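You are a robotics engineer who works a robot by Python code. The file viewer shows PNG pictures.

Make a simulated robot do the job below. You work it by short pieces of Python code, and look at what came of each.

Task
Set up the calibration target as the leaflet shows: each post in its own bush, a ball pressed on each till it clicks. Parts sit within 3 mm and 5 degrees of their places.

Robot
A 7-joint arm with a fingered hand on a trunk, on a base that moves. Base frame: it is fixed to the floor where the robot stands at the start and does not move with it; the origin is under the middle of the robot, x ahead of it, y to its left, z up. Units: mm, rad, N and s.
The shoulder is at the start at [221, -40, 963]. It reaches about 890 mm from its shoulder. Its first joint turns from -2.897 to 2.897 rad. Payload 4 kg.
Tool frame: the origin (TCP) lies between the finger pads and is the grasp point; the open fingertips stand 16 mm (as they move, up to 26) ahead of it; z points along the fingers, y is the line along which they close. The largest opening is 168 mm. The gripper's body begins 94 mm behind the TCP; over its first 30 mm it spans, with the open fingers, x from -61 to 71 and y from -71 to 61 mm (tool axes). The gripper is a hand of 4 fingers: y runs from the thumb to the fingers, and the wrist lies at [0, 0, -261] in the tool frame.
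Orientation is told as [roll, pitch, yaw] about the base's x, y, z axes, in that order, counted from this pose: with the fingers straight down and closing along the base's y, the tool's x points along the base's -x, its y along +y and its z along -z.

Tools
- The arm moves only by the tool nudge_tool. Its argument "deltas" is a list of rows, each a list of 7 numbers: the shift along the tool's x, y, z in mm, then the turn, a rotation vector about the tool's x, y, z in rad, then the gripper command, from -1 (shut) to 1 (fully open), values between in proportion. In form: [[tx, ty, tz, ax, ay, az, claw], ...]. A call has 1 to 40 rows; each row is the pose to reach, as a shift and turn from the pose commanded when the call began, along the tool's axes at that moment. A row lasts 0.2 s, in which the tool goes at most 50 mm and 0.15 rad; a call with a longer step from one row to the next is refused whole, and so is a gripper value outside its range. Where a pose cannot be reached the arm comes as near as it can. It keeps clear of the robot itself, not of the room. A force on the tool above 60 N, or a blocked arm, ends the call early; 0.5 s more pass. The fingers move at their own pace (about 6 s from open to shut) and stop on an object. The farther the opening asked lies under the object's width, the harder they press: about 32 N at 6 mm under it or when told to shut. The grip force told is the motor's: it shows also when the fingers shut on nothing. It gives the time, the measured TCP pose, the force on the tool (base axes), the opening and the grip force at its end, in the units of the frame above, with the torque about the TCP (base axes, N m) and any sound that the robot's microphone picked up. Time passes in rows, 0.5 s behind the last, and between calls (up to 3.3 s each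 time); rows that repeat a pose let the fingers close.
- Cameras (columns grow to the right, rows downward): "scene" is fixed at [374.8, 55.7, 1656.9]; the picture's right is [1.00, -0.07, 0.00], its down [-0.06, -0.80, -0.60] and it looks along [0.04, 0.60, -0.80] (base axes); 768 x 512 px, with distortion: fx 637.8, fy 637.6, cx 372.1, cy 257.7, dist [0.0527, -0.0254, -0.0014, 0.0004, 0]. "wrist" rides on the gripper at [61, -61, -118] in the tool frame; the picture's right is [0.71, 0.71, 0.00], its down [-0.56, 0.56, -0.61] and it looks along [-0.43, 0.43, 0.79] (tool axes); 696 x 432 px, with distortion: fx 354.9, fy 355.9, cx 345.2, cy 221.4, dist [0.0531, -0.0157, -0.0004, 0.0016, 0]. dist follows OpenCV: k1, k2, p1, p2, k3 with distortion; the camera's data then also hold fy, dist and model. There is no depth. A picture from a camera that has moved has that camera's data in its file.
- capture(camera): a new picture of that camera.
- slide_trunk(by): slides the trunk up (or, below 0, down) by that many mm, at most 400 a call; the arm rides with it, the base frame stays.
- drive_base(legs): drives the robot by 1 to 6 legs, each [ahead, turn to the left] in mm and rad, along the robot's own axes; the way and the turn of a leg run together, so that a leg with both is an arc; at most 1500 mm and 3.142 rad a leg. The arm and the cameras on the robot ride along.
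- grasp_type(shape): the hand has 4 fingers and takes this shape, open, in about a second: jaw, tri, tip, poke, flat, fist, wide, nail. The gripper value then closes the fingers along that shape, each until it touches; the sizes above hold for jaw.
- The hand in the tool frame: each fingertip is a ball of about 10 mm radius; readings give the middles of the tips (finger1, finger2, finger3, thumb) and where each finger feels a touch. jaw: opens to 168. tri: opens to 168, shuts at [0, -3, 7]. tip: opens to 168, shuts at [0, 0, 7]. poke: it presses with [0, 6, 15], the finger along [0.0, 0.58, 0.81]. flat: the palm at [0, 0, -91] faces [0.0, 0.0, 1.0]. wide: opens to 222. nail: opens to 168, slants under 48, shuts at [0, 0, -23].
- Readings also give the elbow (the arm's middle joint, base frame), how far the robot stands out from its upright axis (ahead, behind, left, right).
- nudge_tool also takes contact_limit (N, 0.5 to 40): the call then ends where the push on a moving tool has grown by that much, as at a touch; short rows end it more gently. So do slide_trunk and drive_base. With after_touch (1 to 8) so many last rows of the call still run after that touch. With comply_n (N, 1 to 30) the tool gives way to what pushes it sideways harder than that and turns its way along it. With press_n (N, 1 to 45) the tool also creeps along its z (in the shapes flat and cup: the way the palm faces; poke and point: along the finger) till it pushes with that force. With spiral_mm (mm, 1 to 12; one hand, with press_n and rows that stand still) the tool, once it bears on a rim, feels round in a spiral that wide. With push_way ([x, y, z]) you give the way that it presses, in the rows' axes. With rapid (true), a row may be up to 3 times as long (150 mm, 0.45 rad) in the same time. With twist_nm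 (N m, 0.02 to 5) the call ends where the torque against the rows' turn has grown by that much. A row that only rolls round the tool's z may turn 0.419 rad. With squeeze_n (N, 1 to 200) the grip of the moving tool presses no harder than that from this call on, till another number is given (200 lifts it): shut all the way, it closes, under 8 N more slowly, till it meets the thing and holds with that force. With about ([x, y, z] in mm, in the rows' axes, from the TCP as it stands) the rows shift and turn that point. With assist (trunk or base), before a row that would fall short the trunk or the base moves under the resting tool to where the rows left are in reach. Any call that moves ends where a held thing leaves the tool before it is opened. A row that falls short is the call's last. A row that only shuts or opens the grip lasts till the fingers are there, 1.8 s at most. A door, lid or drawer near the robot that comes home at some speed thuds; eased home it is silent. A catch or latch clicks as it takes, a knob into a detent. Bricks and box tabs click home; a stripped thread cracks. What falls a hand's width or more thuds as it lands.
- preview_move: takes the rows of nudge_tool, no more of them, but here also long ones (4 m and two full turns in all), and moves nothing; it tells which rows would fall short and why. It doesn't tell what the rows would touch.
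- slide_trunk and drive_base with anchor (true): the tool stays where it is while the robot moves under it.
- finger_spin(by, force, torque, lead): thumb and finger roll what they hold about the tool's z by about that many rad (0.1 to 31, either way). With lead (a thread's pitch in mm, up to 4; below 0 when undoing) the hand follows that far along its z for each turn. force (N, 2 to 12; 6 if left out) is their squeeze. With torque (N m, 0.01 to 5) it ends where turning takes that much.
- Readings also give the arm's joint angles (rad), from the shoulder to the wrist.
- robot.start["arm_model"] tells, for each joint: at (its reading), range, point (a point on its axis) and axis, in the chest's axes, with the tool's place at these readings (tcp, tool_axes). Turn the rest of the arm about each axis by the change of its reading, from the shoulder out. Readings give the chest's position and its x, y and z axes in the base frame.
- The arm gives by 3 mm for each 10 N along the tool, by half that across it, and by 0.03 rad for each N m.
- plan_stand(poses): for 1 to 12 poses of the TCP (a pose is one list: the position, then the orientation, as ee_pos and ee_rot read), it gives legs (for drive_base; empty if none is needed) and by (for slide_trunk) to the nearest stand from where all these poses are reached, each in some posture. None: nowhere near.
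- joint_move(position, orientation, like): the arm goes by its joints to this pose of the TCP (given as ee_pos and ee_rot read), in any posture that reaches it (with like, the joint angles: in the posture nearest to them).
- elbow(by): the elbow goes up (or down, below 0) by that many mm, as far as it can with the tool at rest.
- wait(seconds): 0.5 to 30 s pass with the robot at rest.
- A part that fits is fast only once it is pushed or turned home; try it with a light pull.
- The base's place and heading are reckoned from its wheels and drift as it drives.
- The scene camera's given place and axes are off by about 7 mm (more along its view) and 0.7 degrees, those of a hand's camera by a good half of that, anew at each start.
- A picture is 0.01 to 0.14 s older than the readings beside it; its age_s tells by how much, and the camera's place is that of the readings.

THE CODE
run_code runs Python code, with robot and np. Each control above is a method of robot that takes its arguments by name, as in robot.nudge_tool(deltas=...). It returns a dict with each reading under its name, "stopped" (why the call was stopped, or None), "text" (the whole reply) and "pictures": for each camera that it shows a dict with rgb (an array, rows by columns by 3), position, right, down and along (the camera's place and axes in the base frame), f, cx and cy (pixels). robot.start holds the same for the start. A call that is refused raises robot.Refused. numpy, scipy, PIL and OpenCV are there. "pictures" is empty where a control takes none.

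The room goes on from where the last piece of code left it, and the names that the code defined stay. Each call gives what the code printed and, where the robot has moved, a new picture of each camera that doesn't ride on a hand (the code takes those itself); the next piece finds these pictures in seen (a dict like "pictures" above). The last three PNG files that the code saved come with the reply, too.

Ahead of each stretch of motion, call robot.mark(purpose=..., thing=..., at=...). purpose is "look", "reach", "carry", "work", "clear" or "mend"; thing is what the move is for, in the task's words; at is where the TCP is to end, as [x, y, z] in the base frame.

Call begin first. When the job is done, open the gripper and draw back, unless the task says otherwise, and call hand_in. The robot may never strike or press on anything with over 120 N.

Request:
begin()

```text
The code runs in /workdir/runs/start0.
clock: 0.0
ee_pos: [262.2, 252.3, 1105.2]
ee_rot: [0.001, 0.001, 0.001]
force: [-0.7, -0.1, 0.2]
wrist_torque: [0.03, 0.03, -0.01]
width: 168.1
finger_force: 0.1
shape: jaw
fingertips: [[93.4, -0.3, 7.1], [-0.1, 93.3, 7.2], [-92.3, -0.5, 7.1], [0.6, -92.7, 7.4]]
joint angles: [0.246, -1.674, -0.089, 1.58, -0.009, 1.649, -0.136]
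elbow: [220.3, -28.2, 1305.7]
trunk travel left (down, up): [-527.0, 63.0]
robot x, y, heading: [0.9, -2.2, 0.003]
stands out: [368.0, 255.0, 357.0, 267.0]
chest position: [-0.6, -0.5, 1041.5]
chest axes: [[1.0, 0.0, 0.0], [0.0, 1.0, -0.0001], [0.0, 0.0001, 1.0]]
at 0 s; pictures: scene
```

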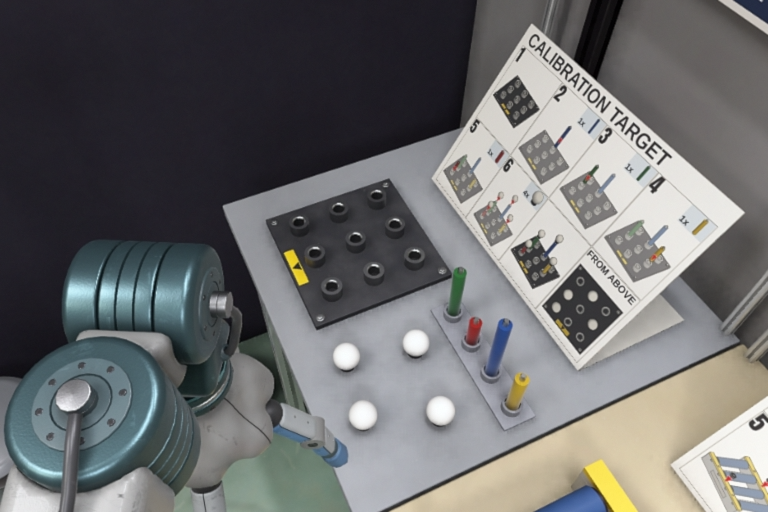

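```python
from PIL import Image
import cv2
print(robot.start.keys())
print({k:v for k,v in robot.start.items() if k not in('pictures','text')})
s=robot.capture(camera='scene')['pictures']['scene']
w=robot.capture(camera='wrist')['pictures']['wrist']
print({k:v for k,v in s.items() if k!='rgb'})
print({k:v for k,v in w.items() if k!='rgb'})
def crop(p,box,k,name):
    im=Image.fromarray(p['rgb'] if isinstance(p,dict) else p).crop(box)
    im=im.resize((im.width*k,im.height*k),Image.LANCZOS); im.save(name)
crop(s,(420,10,760,380),4,'a.png')
crop(s,(250,160,560,450),4,'b.png')
Image.fromarray(w['rgb']).save('c.png')
s0=s
```

```text
dict_keys(['stopped', 'text', 'clock', 'ee_pos', 'ee_rot', 'force', 'wrist_torque', 'width', 'finger_force', 'shape', 'fingertips', 'joint angles', 'elbow', 'trunk travel left (down, up)', 'robot x, y, heading', 'stands out', 'chest position', 'chest axes', 'pictures', 'arm_model'])
{'stopped': None, 'clock': 0.0, 'ee_pos': [262.2, 252.3, 1105.2], 'ee_rot': [0.001, 0.001, 0.001], 'force': [-0.7, -0.1, 0.2], 'wrist_torque': [0.03, 0.03, -0.01], 'width': 168.1, 'finger_force': 0.1, 'shape': 'jaw', 'fingertips': [[93.4, -0.3, 7.1], [-0.1, 93.3, 7.2], [-92.3, -0.5, 7.1], [0.6, -92.7, 7.4]], 'joint angles': [0.246, -1.674, -0.089, 1.58, -0.009, 1.649, -0.136], 'elbow': [220.3, -28.2, 1305.7], 'trunk travel left (down, up)': [-527.0, 63.0], 'robot x, y, heading': [0.9, -2.2, 0.003], 'stands out': [368.0, 255.0, 357.0, 267.0], 'chest position': [-0.6, -0.5, 1041.5], 'chest axes': [[1.0, 0.0, 0.0], [0.0, 1.0, -0.0001], [0.0, 0.0001, 1.0]], 'arm_model': {'at': [0.24609, -1.6736, -0.08849, 1.57987, -0.00803, 1.65021, -0.13526], 'range': [[-2.86234, 2.86234], [-2.35619, 2.35619], [-1.46608, 2.05949], [0.03491, 2.56563], [-1.46608, 1.46608], [-2.00713, 2.00713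], [-3.00197, 3.00197]], 'point': [[60.0, -0.1, -159.7], [221.0, -40.5, -79.7], [221.0, -40.5, 0.1], [222.8, -28.1, 264.5], [252.5, 177.8, 317.1], [262.6, 251.8, 323.1], [262.6, 251.8, 253.1]], 'axis': [[0.0, 0.0001, -1.0], [0.0, 0.0001, -1.0], [-0.9898, 0.1428, 0.0], [-0.9898, 0.1428, 0.0], [0.0113, 0.0787, -0.9968], [-0.9909, 0.1348, -0.0006], [0.0006, 0.0001, -1.0]], 'slides': [False, False, False, False, False, False, False], 'tcp': [262.7, 251.8, 62.3], 'tool_axes': [[-1.0, 0.0, -0.0006], [0.0, 1.0, 0.0001], [0.0006, 0.0001, -1.0]]}}
{'position': array([ 374.8,   55.7, 1656.9]), 'right': array([ 0.9975, -0.0708,  0.    ]), 'down': array([-0.0564, -0.7954, -0.6035]), 'along': array([ 0.0427,  0.602 , -0.7974]), 'f': 637.8, 'cx': 372.1, 'cy': 257.7, 'fy': 637.6, 'dist': array([ 0.0527, -0.0254, -0.0014,  0.0004,  0.    ]), 'model': 'radial', 'age_s': 0.113}
{'position': array([ 201.2,  190.8, 1225.3]), 'right': array([-7.072e-01,  7.070e-01,  2.000e-04]), 'down': array([0.5574, 0.5575, 0.6151]), 'along': array([ 0.4347,  0.4352, -0.7885]), 'f': 354.9, 'cx': 345.2, 'cy': 221.4, 'fy': 355.9, 'dist': array([ 0.0531, -0.0157, -0.0004,  0.0016,  0.    ]), 'model': 'radial', 'age_s': 0.124}
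at 0 s; pictures: a.png, b.png, c.png
```

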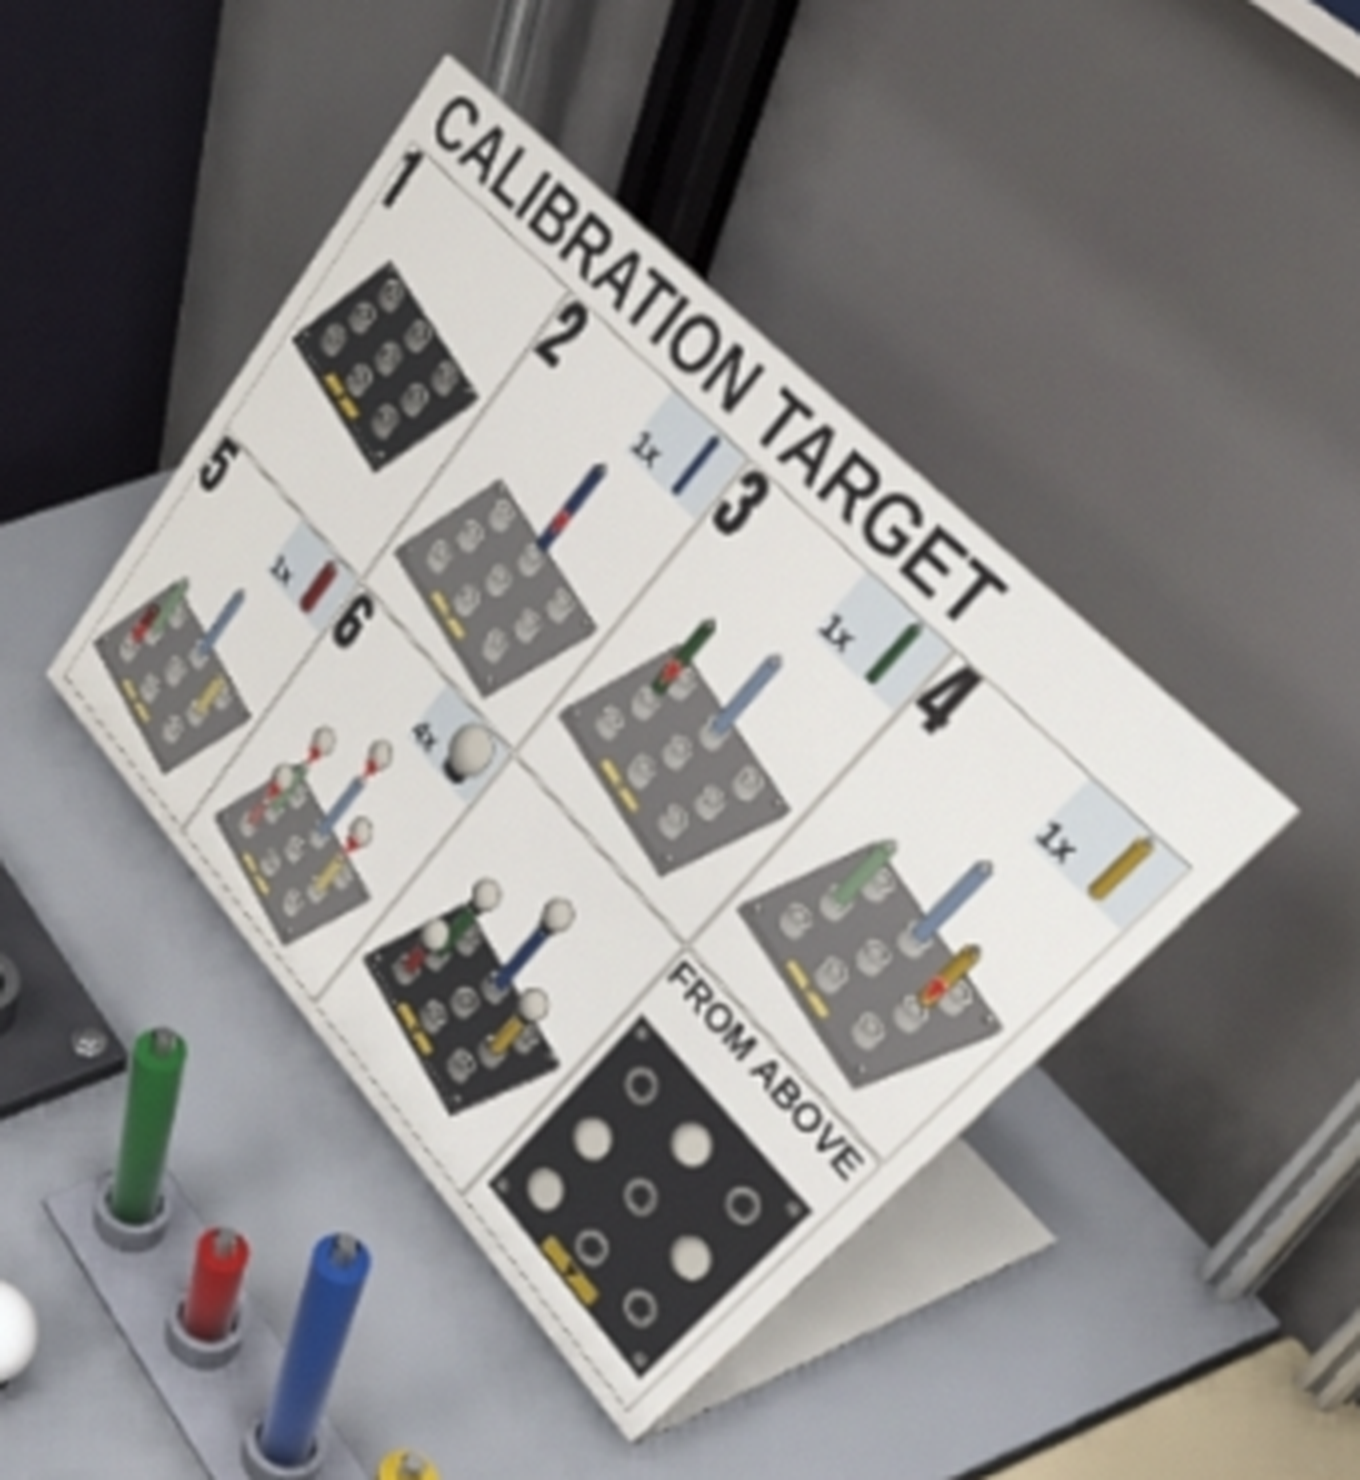

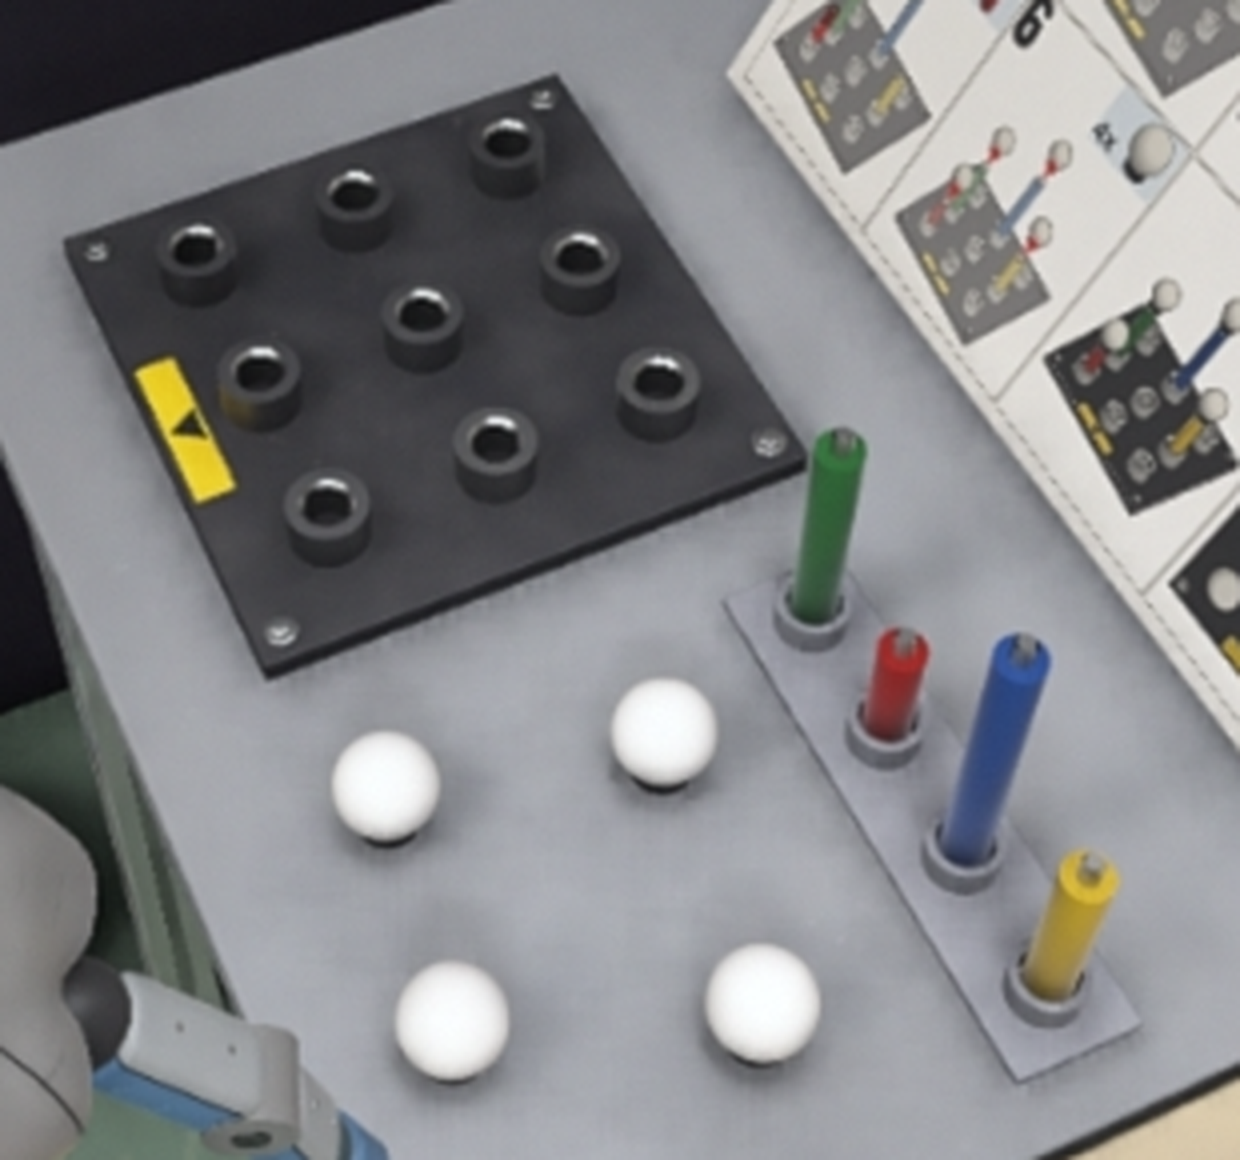

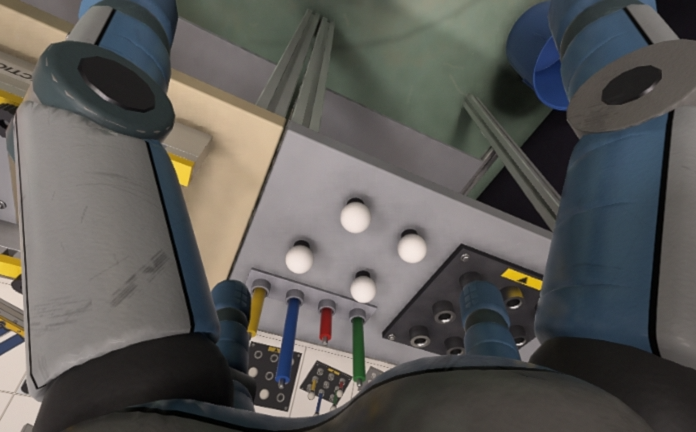

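```python
w0=w
ims=[robot.capture(camera='scene')['pictures']['scene']['rgb'].astype(float) for i in range(6)]
print(np.std(ims,0).mean())
sm=np.mean(ims,0).astype(np.uint8)
src=np.float32([[420+447/4,10+55/4],[420+1298/4,10+810/4],[420+632/4,10+1440/4],[420+47/4,10+675/4]])-0.5
dst=np.float32([[0,0],[1600,0],[1600,1000],[0,1000]])
H=cv2.getPerspectiveTransform(src,dst)
Image.fromarray(cv2.warpPerspective(sm,H,(1600,1000),flags=cv2.INTER_CUBIC)).save('a.png')
crop(w,(220,170,560,420),4,'b.png')
def K(p): return np.array([[p['f'],0,p['cx']],[0,p['fy'],p['cy']],[0,0,1]])
def RC(p): return np.array([p['right'],p['down'],p['along']]).T
def ray(p,uv):
    x=cv2.undistortPoints(np.array([[uv]],float),K(p),np.array(p['dist']))[0,0]
    d=RC(p)@np.array([x[0],x[1],1]); return d/np.linalg.norm(d)
def proj(p,X):
    X=np.atleast_2d(X).astype(float)
    Y=(X-p['position'])@RC(p)
    return cv2.projectPoints(Y,np.zeros(3),np.zeros(3),K(p),np.array(p['dist']))[0][:,0]
def onz(p,uv,z):
    d=ray(p,uv); return p['position']+d*(z-p['position'][2])/d[2]
def tri(obs):
    A=np.zeros((3,3));b=np.zeros(3)
    for p,uv in obs:
        d=ray(p,uv);M=np.eye(3)-np.outer(d,d);A+=M;b+=M@p['position']
    X=np.linalg.solve(A,b)
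    return X,[np.linalg.norm(np.cross(X-p['position'],ray(p,uv))) for p,uv in obs]
```

```text
0.6627925550066718
at 0 s; pictures: a.png, b.png
```

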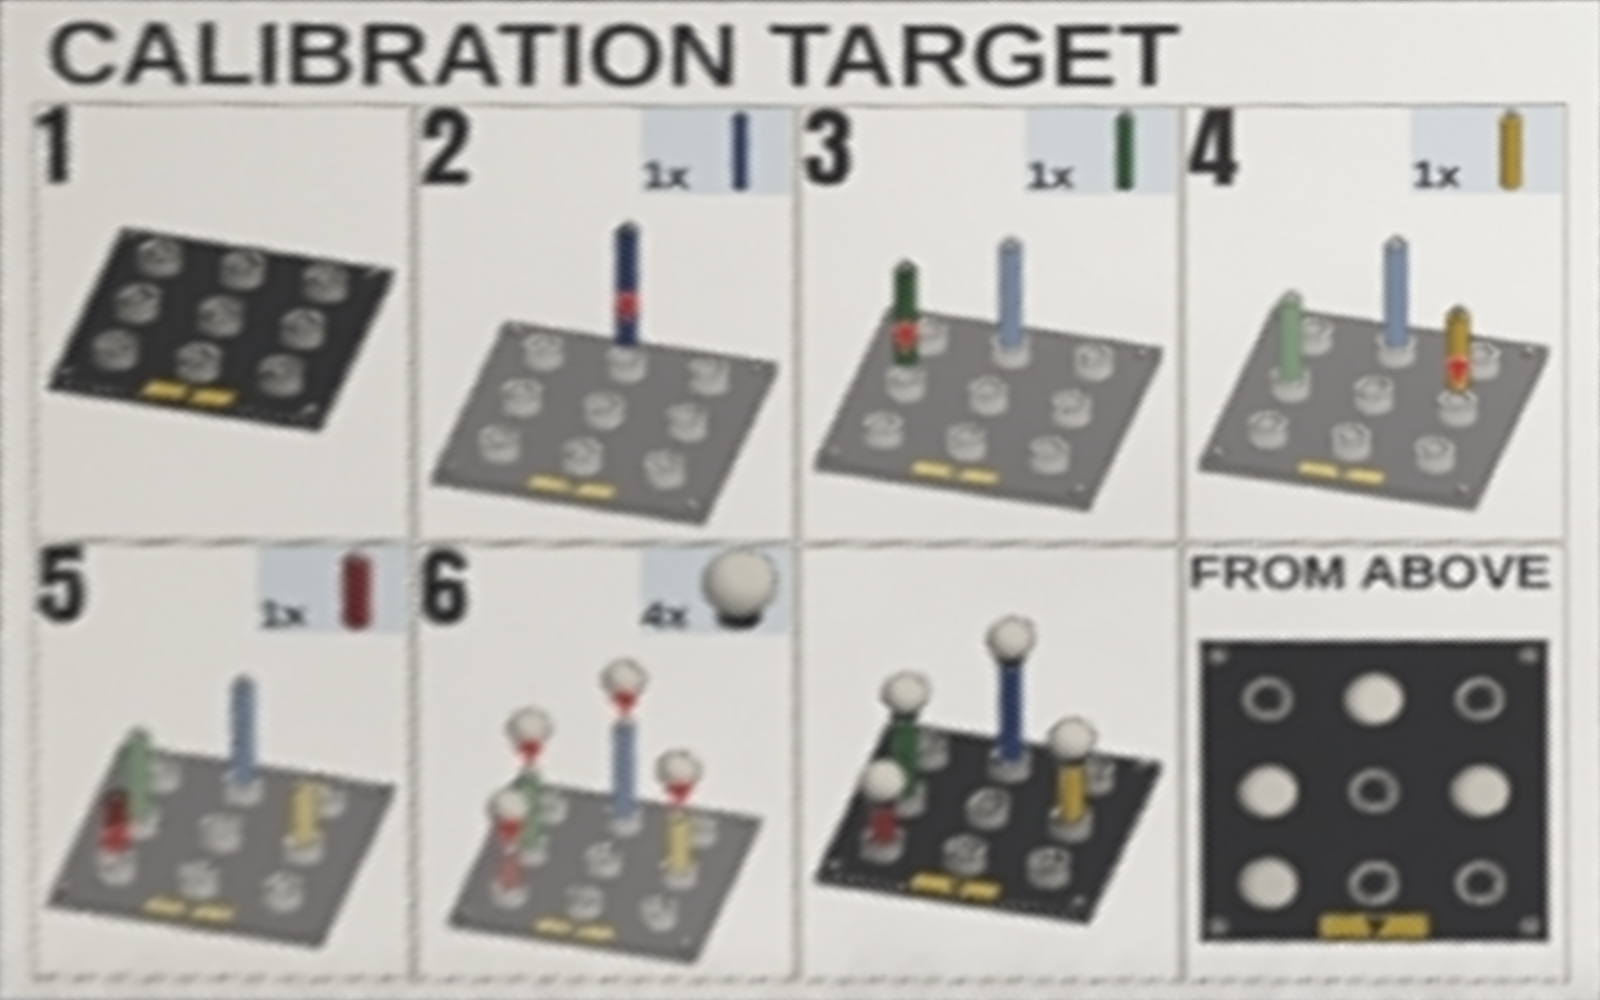

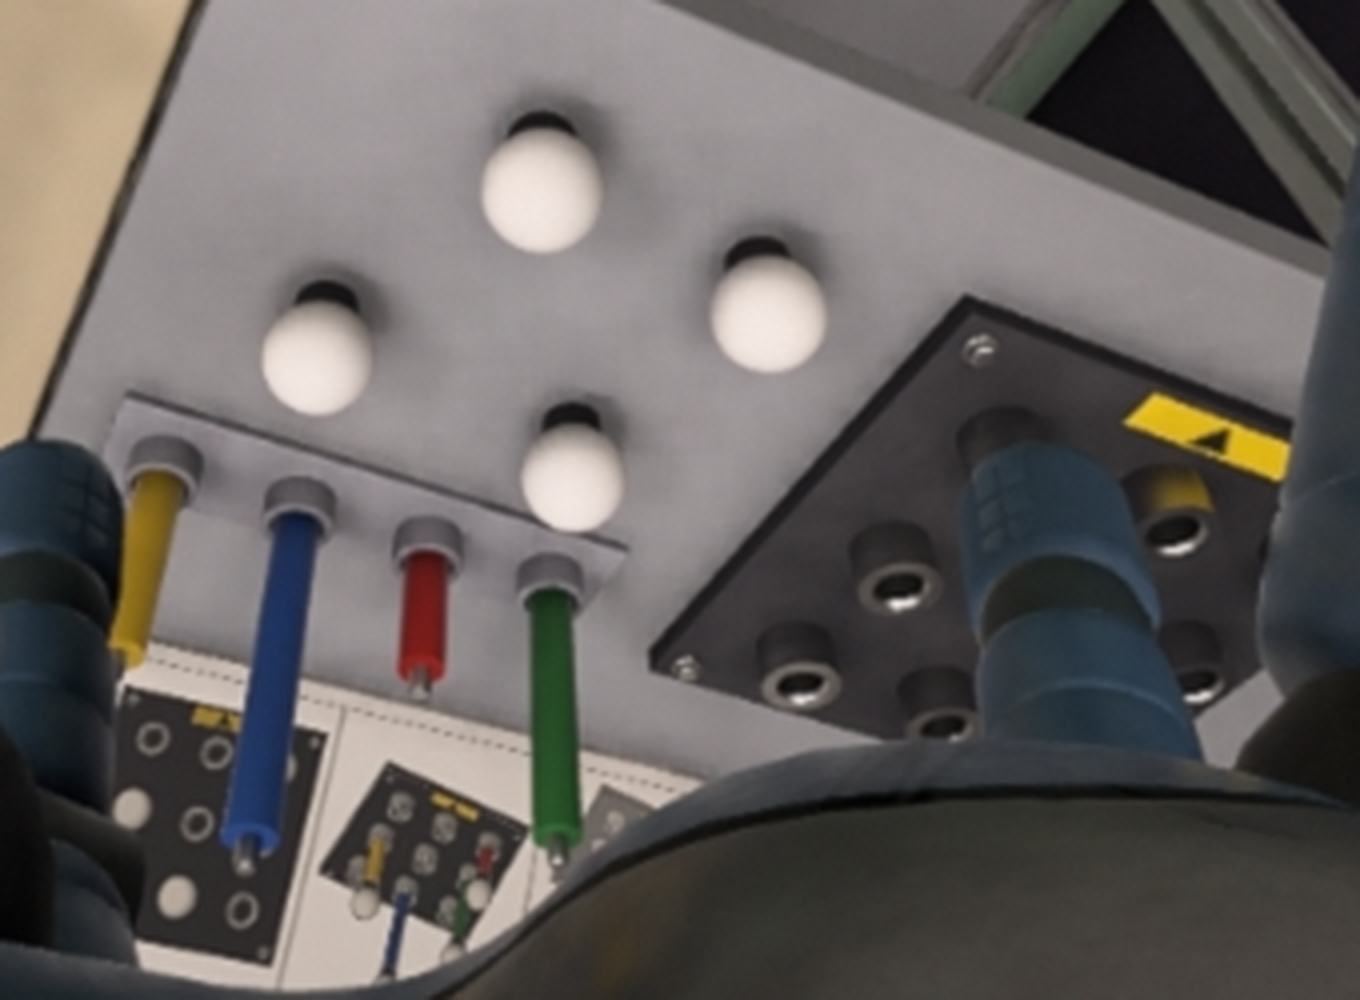

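```python
def S(x,y): return (250+x/4-0.5,160+y/4-0.5)
def W(x,y): return (220+x/4-0.5,170+y/4-0.5)
pairs={'b1':(S(386,786),W(768,313)),'b2':(S(664,731),W(573,476)),'b3':(S(452,1020),W(542,189)),'b4':(S(763,1003),W(317,357)),
'screwFR':(S(281,631),W(980,348)),'screwBR':(S(768,442),W(683,668)),
'cornFR':(S(268,672),W(968,308)),
'rackA':(S(724,601),W(627,551)),'rackB':(S(1018,1080),W(129,397)),
'gtop':(S(841,446),W(557,838)),'rtop':(S(903,648),W(421,669)),'btop':(S(1022,657),W(250,835)),
'gpin':(S(844,433),W(557,868)),'rpin':(S(906,636),W(420,692)),'bpin':(S(1026,642),W(245,866)),
'bushMR':(S(496,438),W(899,588)),'bushBR':(S(658,377),W(801,683)),'bushFM':(S(259,369),W(1174,529)),
'lab1':(S(197,503),W(1155,393)),'lab2':(S(236,488),W(1125,421))}
for k,(a,b) in pairs.items():
    X,e=tri([(s0,a),(w0,b)]);print(k,X.round(1),np.round(e,1))
```

```text
b1 [368.5 485.6 864.4] [0.5 0.5]
b2 [467.5 495.5 870.2] [1.1 1.1]
b3 [386.8 396.5 862.7] [1.8 1.8]
b4 [488.3 390.4 870.9] [2.9 2.9]
screwFR [331.8 560.1 852.6] [1.9 1.9]
screwBR [522.3 622.4 863.8] [0.8 0.8]
cornFR [326.2 547.1 845.8] [2.1 2.1]
rackA [498.3 560.9 850. ] [0.5 0.5]
rackB [570.6 366.5 850.1] [3.6 3.6]
gtop [527.4 545.4 966.2] [1.2 1.2]
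rtop [546.9 496.1 914.1] [2. 2.]
btop [564.6 444.3 990.4] [2.7 2.7]
gpin [526.5 543.1 977.5] [0.6 0.6]
rpin [546.3 495.2 924.1] [1.6 1.6]
bpin [ 563.9  443.5 1000.7] [2.5 2.5]
bushMR [416.8 623.5 877.1] [0.6 0.6]
bushBR [481.4 646.3 878.3] [0.2 0.2]
bushFM [326.2 666.4 874.6] [2.5 2.5]
lab1 [300.  618.7 855.7] [3.2 3.2]
lab2 [315.  624.8 855.2] [3. 3.]
at 0 s; pictures: none, as the robot has not moved
```

```python
np.set_printoptions(suppress=True,precision=3,linewidth=160)
zt=846
for n,uv in dict(tFL=(223,205),tF=(354,510),tR1=(385,511),tBR=(739,343),lfL=(431.5,178.5),lfR=(578,370),tL=(459,129)).items(): print(n,onz(s0,uv,zt).round())
for n,uv in dict(tFR=(287,128),tF=(550,238),beige=(175,75)).items(): print(n,onz(w0,uv,zt).round())
for n,uv in dict(bucket=(508,45),bucket2=(530,75),bucket3=(525,12),leg=(468,98),leg2=(322,15),wall=(548,112),wall2=(480,195),top1=(200,0),top2=(350,0),top3=(520,0)).items(): print(n,onz(w0,uv,0).round())
print('wall',onz(s0,(240,343),0),onz(s0,(266,333),0))
# leaflet top corners : lie in vertical planes through the bottom corners
L=onz(s0,(431.5,178.5),zt);R_=onz(s0,(578,370),zt);e=(L-R_)/np.linalg.norm(L-R_)
for P,uv in((L,(531.3,23.3)),(R_,(744,212))):
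    d=ray(s0,uv);t=((P-s0['position'])@e)/(d@e);print('top',(s0['position']+t*d).round())
bpx={'red':S(196,246),'green':S(354,191),'yellow':S(496,438),'blue':S(580,254)}
for k,v in bpx.items(): print(k,onz(s0,v,877).round(1))
yaw=np.radians(-25)
poses=[[564,444,1040,0,0,yaw],[583,395,920,0,0,yaw],[459,711,1040,0,0,yaw],[303,731,910,0,0,yaw],[368,753,1020,0,0,yaw],[387,396,870,0,0,yaw]]
print(robot.plan_stand(poses=poses))
crop(w0,(0,0,696,432),2,'a.png');crop(s0,(0,200,400,512),3,'b.png')
```

```text
tFL [174. 797. 846.]
tF [369. 284. 846.]
tR1 [406. 280. 846.]
tBR [930. 478. 846.]
lfL [535. 835. 846.]
lfR [692. 451. 846.]
tL [602. 958. 846.]
tFR [363. 260. 846.]
tF [231. 621. 846.]
beige [400. 145. 846.]
bucket [ 29. 734.   0.]
bucket2 [ 24. 866.  -0.]
bucket3 [-49. 689.   0.]
leg [204. 787.   0.]
leg2 [376. 267.   0.]
wall [  40. 1025.    0.]
wall2 [ 389. 1161.    0.]
top1 [601.  -6.   0.]
top2 [291. 300.   0.]
top3 [-53. 651.   0.]
wall [  52.23 1018.95    0.  ] [ 127.524 1047.516    0.   ]
top [ 670.  890. 1105.]
top [ 827.  506. 1106.]
red [304.2 726.4 877. ]
green [368.4 751.3 877. ]
yellow [417.2 622.9 877. ]
blue [457.2 711.4 877. ]
{'stopped': None, 'text': 'legs: [[0.0, -1.571], [-375.0, 0.0], [0.0, 2.094]]\nby: 0.0', 'legs': [[0.0, -1.571], [-375.0, 0.0], [0.0, 2.094]], 'by': 0.0, 'pictures': {}}
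at 0 s; pictures: scene, a.png, b.png
```

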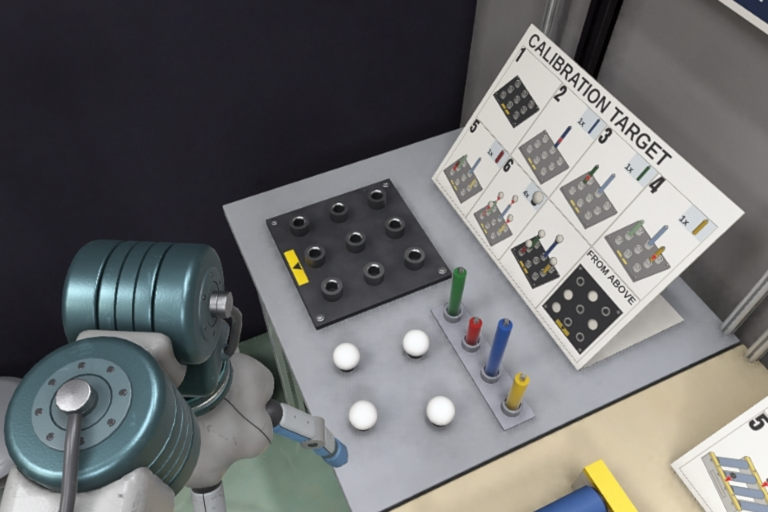

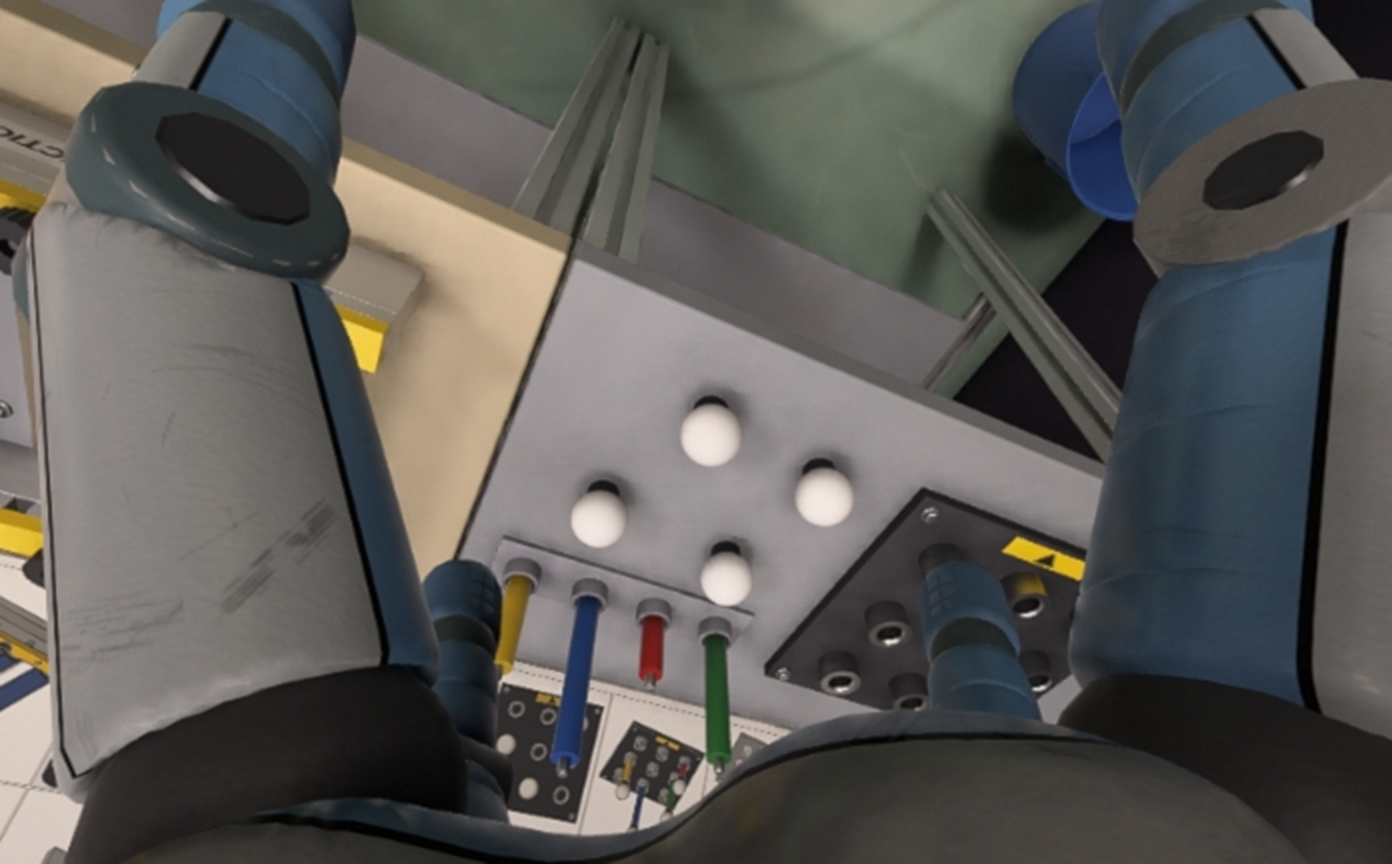

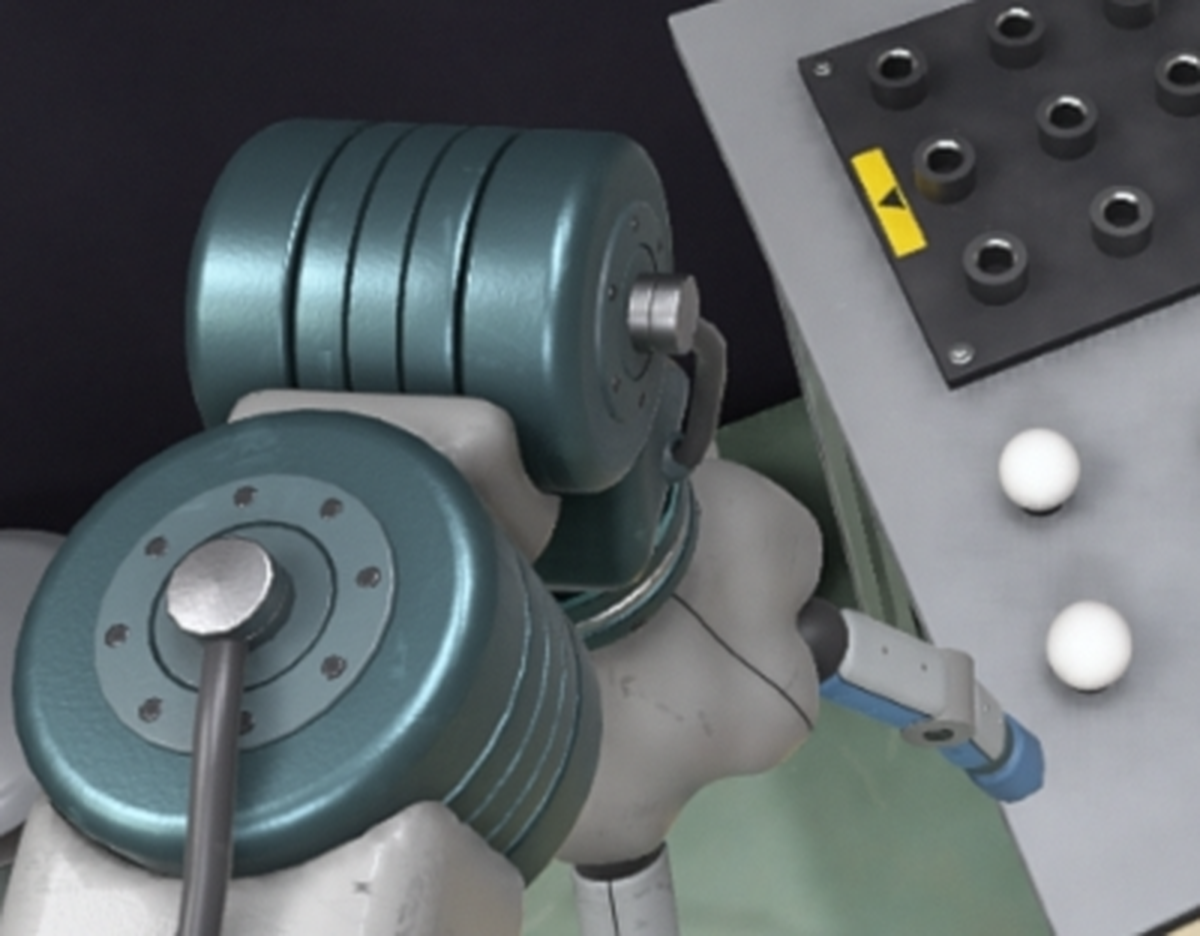

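```python
from scipy.spatial.transform import Rotation as Rot
from scipy.optimize import least_squares
R0=np.diag([-1.,1,-1])
def Rof(rpy): return Rot.from_euler('xyz',rpy).as_matrix()@R0
last=robot.start
def claw(wd): return float(np.clip(wd/84-1,-1,1))
def show(r):
    global last; last=r
    print({k:r[k] for k in r if k in('stopped','clock','ee_pos','ee_rot','force','wrist_torque','width','finger_force','fingertips') or k not in robot.start})
def rows_for(pts,R1=None,w0_=None,w1=None,v=35,blend=25,wspan=(0,1),p0=None,Rc=None):
    p0=np.array(last['ee_pos']) if p0 is None else p0; Rc=Rof(last['ee_rot']) if Rc is None else Rc
    P=[p0]+[np.array(p,float) for p in pts]; Q=[P[0]]
    for i in range(1,len(P)-1):
        a,b,c=P[i-1:i+2];la,lc=np.linalg.norm(a-b),np.linalg.norm(c-b)
        A=b+(a-b)/la*min(blend,la/2);C=b+(c-b)/lc*min(blend,lc/2)
        for t in np.linspace(0,1,9):Q.append((1-t)**2*A+2*t*(1-t)*b+t*t*C)
    Q.append(P[-1]);Q=np.array(Q);sl=np.r_[0,np.cumsum(np.linalg.norm(np.diff(Q,axis=0),axis=1))]
    rv=np.zeros(3) if R1 is None else Rot.from_matrix(Rc.T@R1).as_rotvec()
    n=int(max(2,np.ceil(1.5*sl[-1]/v),np.ceil(1.5*np.linalg.norm(rv)/0.12)))
    rows=[]
    for i in range(1,n+1):
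        t=i/n;u=3*t*t-2*t**3
        p=np.array([np.interp(u*sl[-1],sl,Q[:,j]) for j in range(3)])
        wd=w1 if w0_ is None else w0_+(w1-w0_)*np.clip((t-wspan[0])/(wspan[1]-wspan[0]),0,1)
        rows.append([*map(float,Rc.T@(p-p0)),*map(float,rv*u),claw(wd)])
    return rows
views=[]
def wcap(name=None,k=2):
    r=robot.capture(camera='wrist');p=r['pictures']['wrist'];p['r']={a:b for a,b in r.items() if a!='pictures'};views.append(p)
    if name: crop(p,(0,0,696,432),k,name)
    return p
YAW=np.radians(-24.5);RT=Rof([0,0,YAW])
rows=rows_for([[420,360,1100]],RT,None,56,v=45)
print(robot.preview_move(deltas=rows)['text'])
robot.mark(purpose='reach',thing='blue post',at=[564,444,972])
show(robot.nudge_tool(deltas=rows))
if not last['stopped']:
    r=robot.drive_base(legs=[[0,1.48],[290,0]],anchor=True);show(r);print(r['text'])
w1=wcap('a.png');print({k:v for k,v in w1.items() if k!='rgb'})
```

```text
every row is in reach
fingertips at the last pose, as now bent (base frame): [[336.0, 398.0, 1093.0], [459.0, 444.0, 1093.0], [505.0, 321.0, 1093.0], [382.0, 275.0, 1093.0]]
{'stopped': None, 'clock': 1.9, 'ee_pos': [419.9, 359.4, 1100.7], 'ee_rot': [0.002, -0.002, -0.426], 'force': [-0.6, -0.3, 0.3], 'wrist_torque': [0.01, 0.0, 0.0], 'width': 56.5, 'finger_force': 0.0, 'fingertips': [[36.3, 0.2, 6.6], [0.1, 35.6, 6.0], [-35.6, -0.7, 6.2], [0.8, -36.2, 6.0]], "joints allow a turn about the tool's z of": [3.142, -2.967]}
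{'stopped': None, 'clock': 20.1, 'ee_pos': [420.3, 359.1, 1101.0], 'ee_rot': [0.002, 0.0, -0.437], 'force': [-0.8, -0.1, 0.4], 'wrist_torque': [0.04, -0.01, 0.01], 'width': 55.4, 'finger_force': 0.1, 'fingertips': [[37.0, -0.5, 6.2], [-0.4, 36.6, 7.0], [-37.8, 0.1, 6.8], [-0.6, -38.2, 6.9]]}
clock: 20.1
ee_pos: [420.3, 359.1, 1101.0]
ee_rot: [0.002, 0.0, -0.437]
force: [-0.8, -0.1, 0.4]
wrist_torque: [0.04, -0.01, 0.01]
width: 55.4
finger_force: 0.1
shape: jaw
fingertips: [[37.0, -0.5, 6.2], [-0.4, 36.6, 7.0], [-37.8, 0.1, 6.8], [-0.6, -38.2, 6.9]]
joint angles: [1.785, -0.606, -0.328, 1.82, 0.005, 1.648, -0.862]
elbow: [149.4, 281.3, 1302.5]
trunk travel left (down, up): [-527.0, 63.0]
robot x, y, heading: [29.4, 290.2, 1.452]
stands out: [262.0, 258.0, 267.0, 459.0]
chest position: [31.8, 288.2, 1043.2]
chest axes: [[0.1143, 0.9934, 0.0002], [-0.9934, 0.1143, 0.0], [0.0, -0.0002, 1.0]]
{'position': array([ 339. ,  328.7, 1219.1]), 'right': array([-0.341,  0.94 ,  0.002]), 'down': array([0.741, 0.268, 0.616]), 'along': array([ 0.578,  0.211, -0.788]), 'f': 354.9, 'cx': 345.2, 'cy': 221.4, 'fy': 355.9, 'dist': array([ 0.053, -0.016, -0.   ,  0.002,  0.   ]), 'model': 'radial', 'age_s': 0.119, 'r': {'stopped': None, 'text': 'taken', 'taken': ''}}
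at 20 s; pictures: scene, a.png
```

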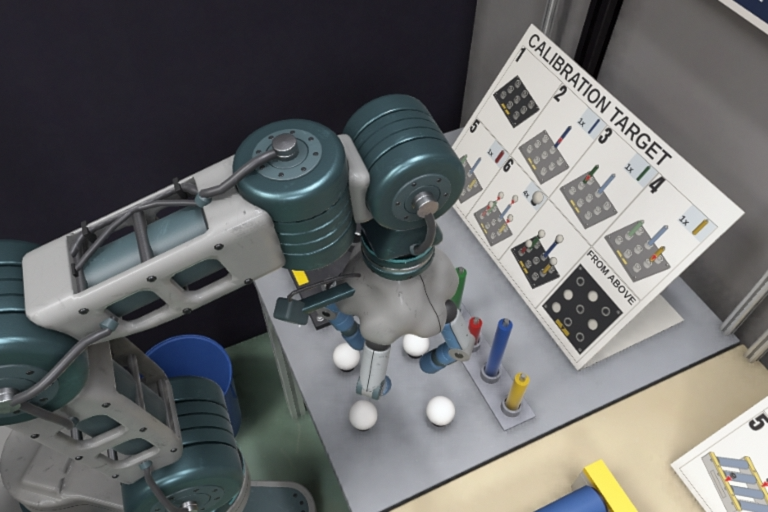

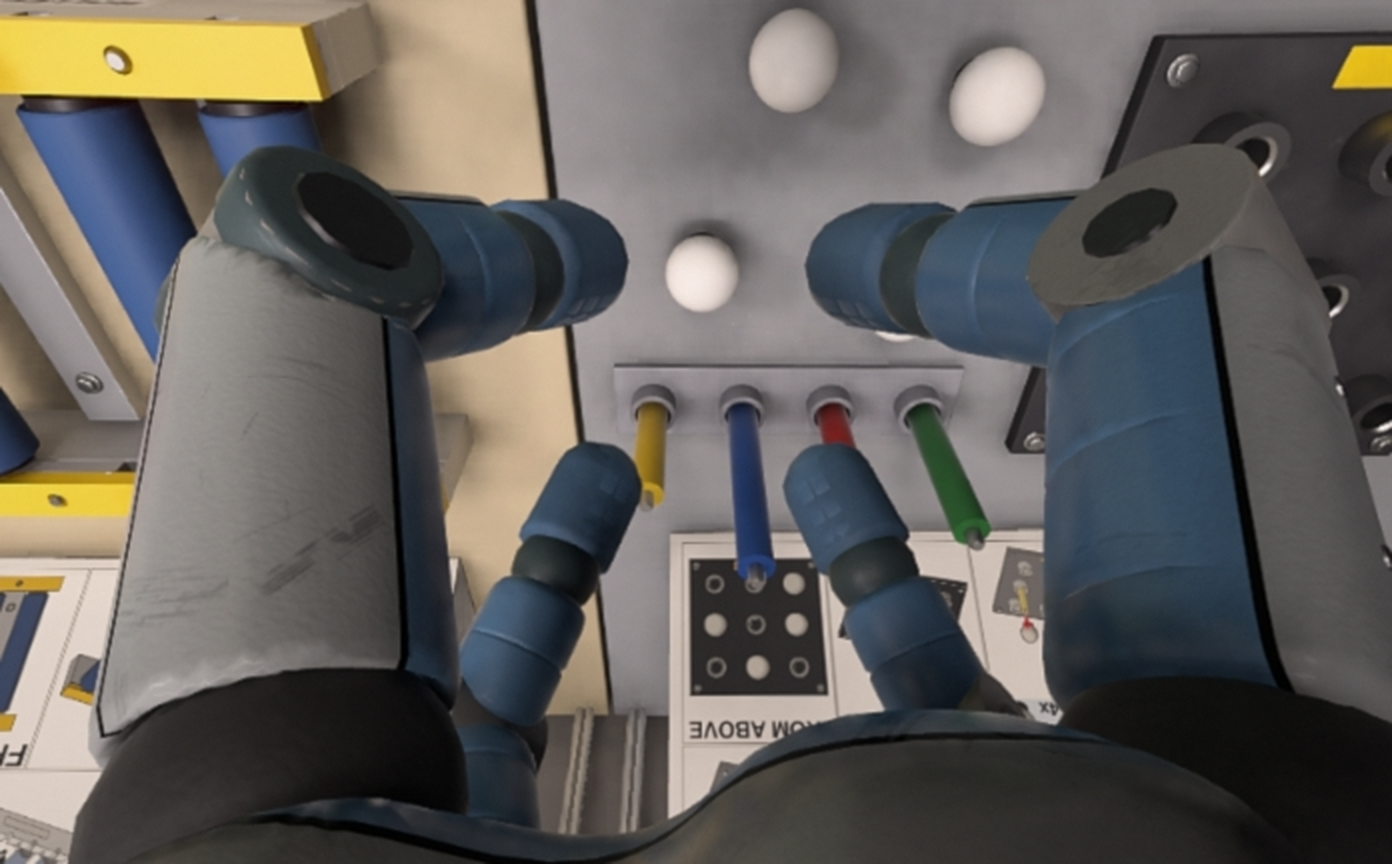

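```python
w0['r']={k:v for k,v in robot.start.items() if k!='pictures'}; w1['r']={k:v for k,v in last.items() if k!='pictures'}
s1=seen['scene']
def wcap(name=None,k=2,n=3):
    ps=[robot.capture(camera='wrist')['pictures']['wrist'] for i in range(n)];p=ps[-1]
    p['rgb']=np.mean([q['rgb'] for q in ps],0).round().astype(np.uint8)
    p['r']={a:b for a,b in last.items() if a!='pictures'};views.append(p)
    if name: crop(p,(0,0,696,432),k,name)
    return p
def big(p,box,k,gamma=1):
    im=Image.fromarray(p['rgb']).crop(box);im=np.array(im.resize((im.width*k,im.height*k),Image.BICUBIC))
    return ((im/255.)**gamma*255).astype(np.uint8)
def dots(im,uv,box,k,col=(255,0,0),r=1):
    for u,v in np.atleast_2d(uv): cv2.circle(im,(int(round((u+.5-box[0])*k-.5)),int(round((v+.5-box[1])*k-.5))),r,col,-1)
def sil(p,C,r,n=40):
    d=C-p['position'];D=np.linalg.norm(d);d=d/D;a=np.cross(d,[0.3,0.9,0.1]);a/=np.linalg.norm(a);b=np.cross(d,a)
    t=np.linspace(0,2*np.pi,n,endpoint=False)[:,None]
    return C-d*r*r/D+r*np.sqrt(1-r*r/D/D)*(np.cos(t)*a+np.sin(t)*b)
box=(220,0,620,310);k=4;im=big(w1,box,k,.8)
Rr=Rof(last['ee_rot'])
for t in [[37.4,0,6.6],[0,37.4,6.6],[-37.4,0,6.6],[0,-37.4,6.6]]:
    dots(im,proj(w1,sil(w1,np.array(last['ee_pos'])+Rr@t,10)),box,k,r=2)
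X0={k_:tri([(s0,a),(w0,b)])[0] for k_,(a,b) in pairs.items()}
dots(im,proj(w1,np.array(list(X0.values()))),box,k,(0,255,0),3)
Image.fromarray(im).save('a.png')
for p in (w0,w1):
    Rr=Rof(p['r']['ee_rot']);print(Rr.T@(p['position']-p['r']['ee_pos']));print((Rr.T@RC(p)).T.round(4).tolist())
```

```text
[  61.182  -61.319 -120.1  ]
[[0.7065, 0.7077, 0.0012], [-0.5573, 0.5576, -0.6151], [-0.4359, 0.434, 0.7885]]
[  60.794  -61.715 -118.224]
[[0.707, 0.7073, -0.0004], [-0.5582, 0.5576, -0.6145], [-0.4343, 0.4345, 0.7891]]
at 20 s; pictures: a.png
```

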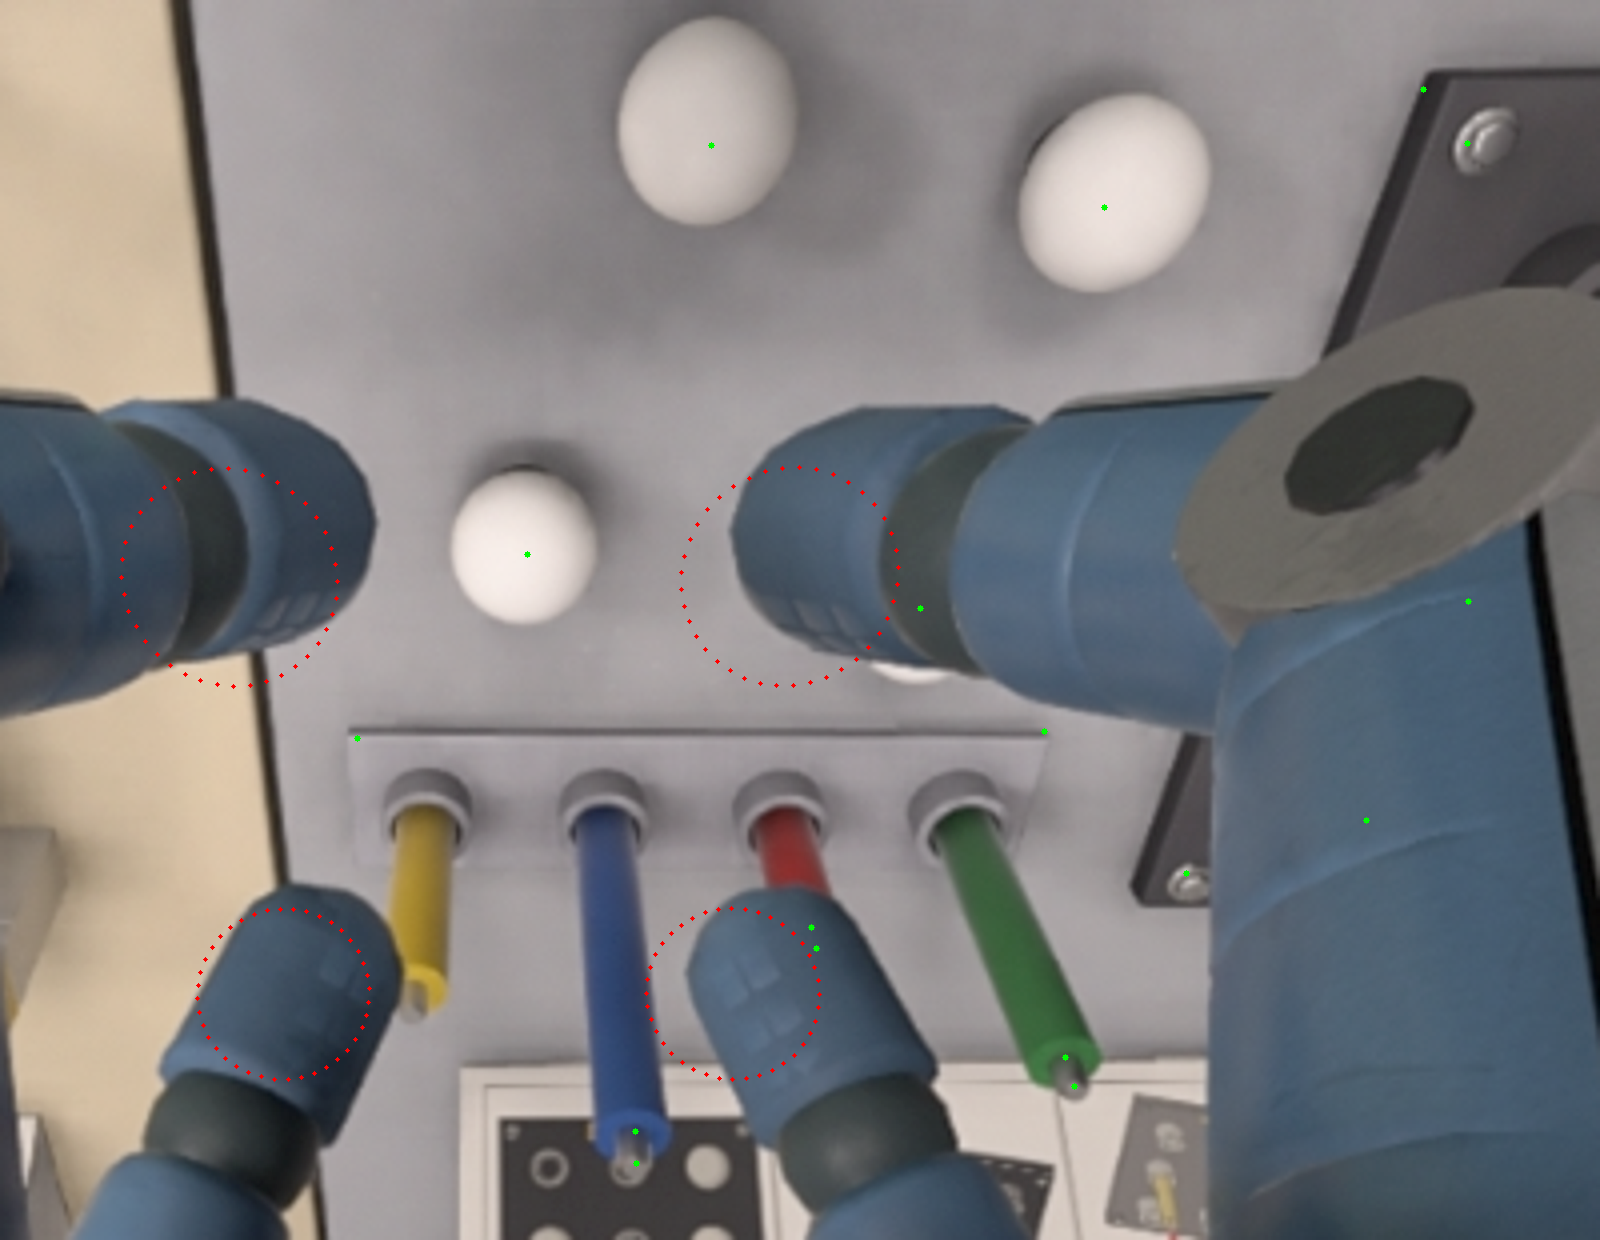

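```python
w1=wcap()
def grid(p,box,k,gamma=.7,step=10):
    im=big(p,box,k,gamma).copy()
    for u in range((box[0]//step+1)*step,box[2],step):
        x=int((u+.5-box[0])*k);cv2.putText(im,str(u),(x-12,12),0,.4,(255,0,0),1)
        for v in range((box[1]//step+1)*step,box[3],step):
            y=int((v+.5-box[1])*k);cv2.circle(im,(x,y),1,(255,0,0),-1)
    for v in range((box[1]//step+1)*step,box[3],step): cv2.putText(im,str(v),(0,int((v+.5-box[1])*k)+4),0,.4,(255,0,0),1)
    return im
Image.fromarray(grid(w1,(200,80,520,380),5,.6)).save('a.png')
Image.fromarray(grid(w0,(190,260,540,400),4,.5)).save('b.png')
Image.fromarray(grid(s1,(270,250,540,440),5,.7)).save('c.png')
```

```text
at 20 s; pictures: a.png, b.png, c.png
```

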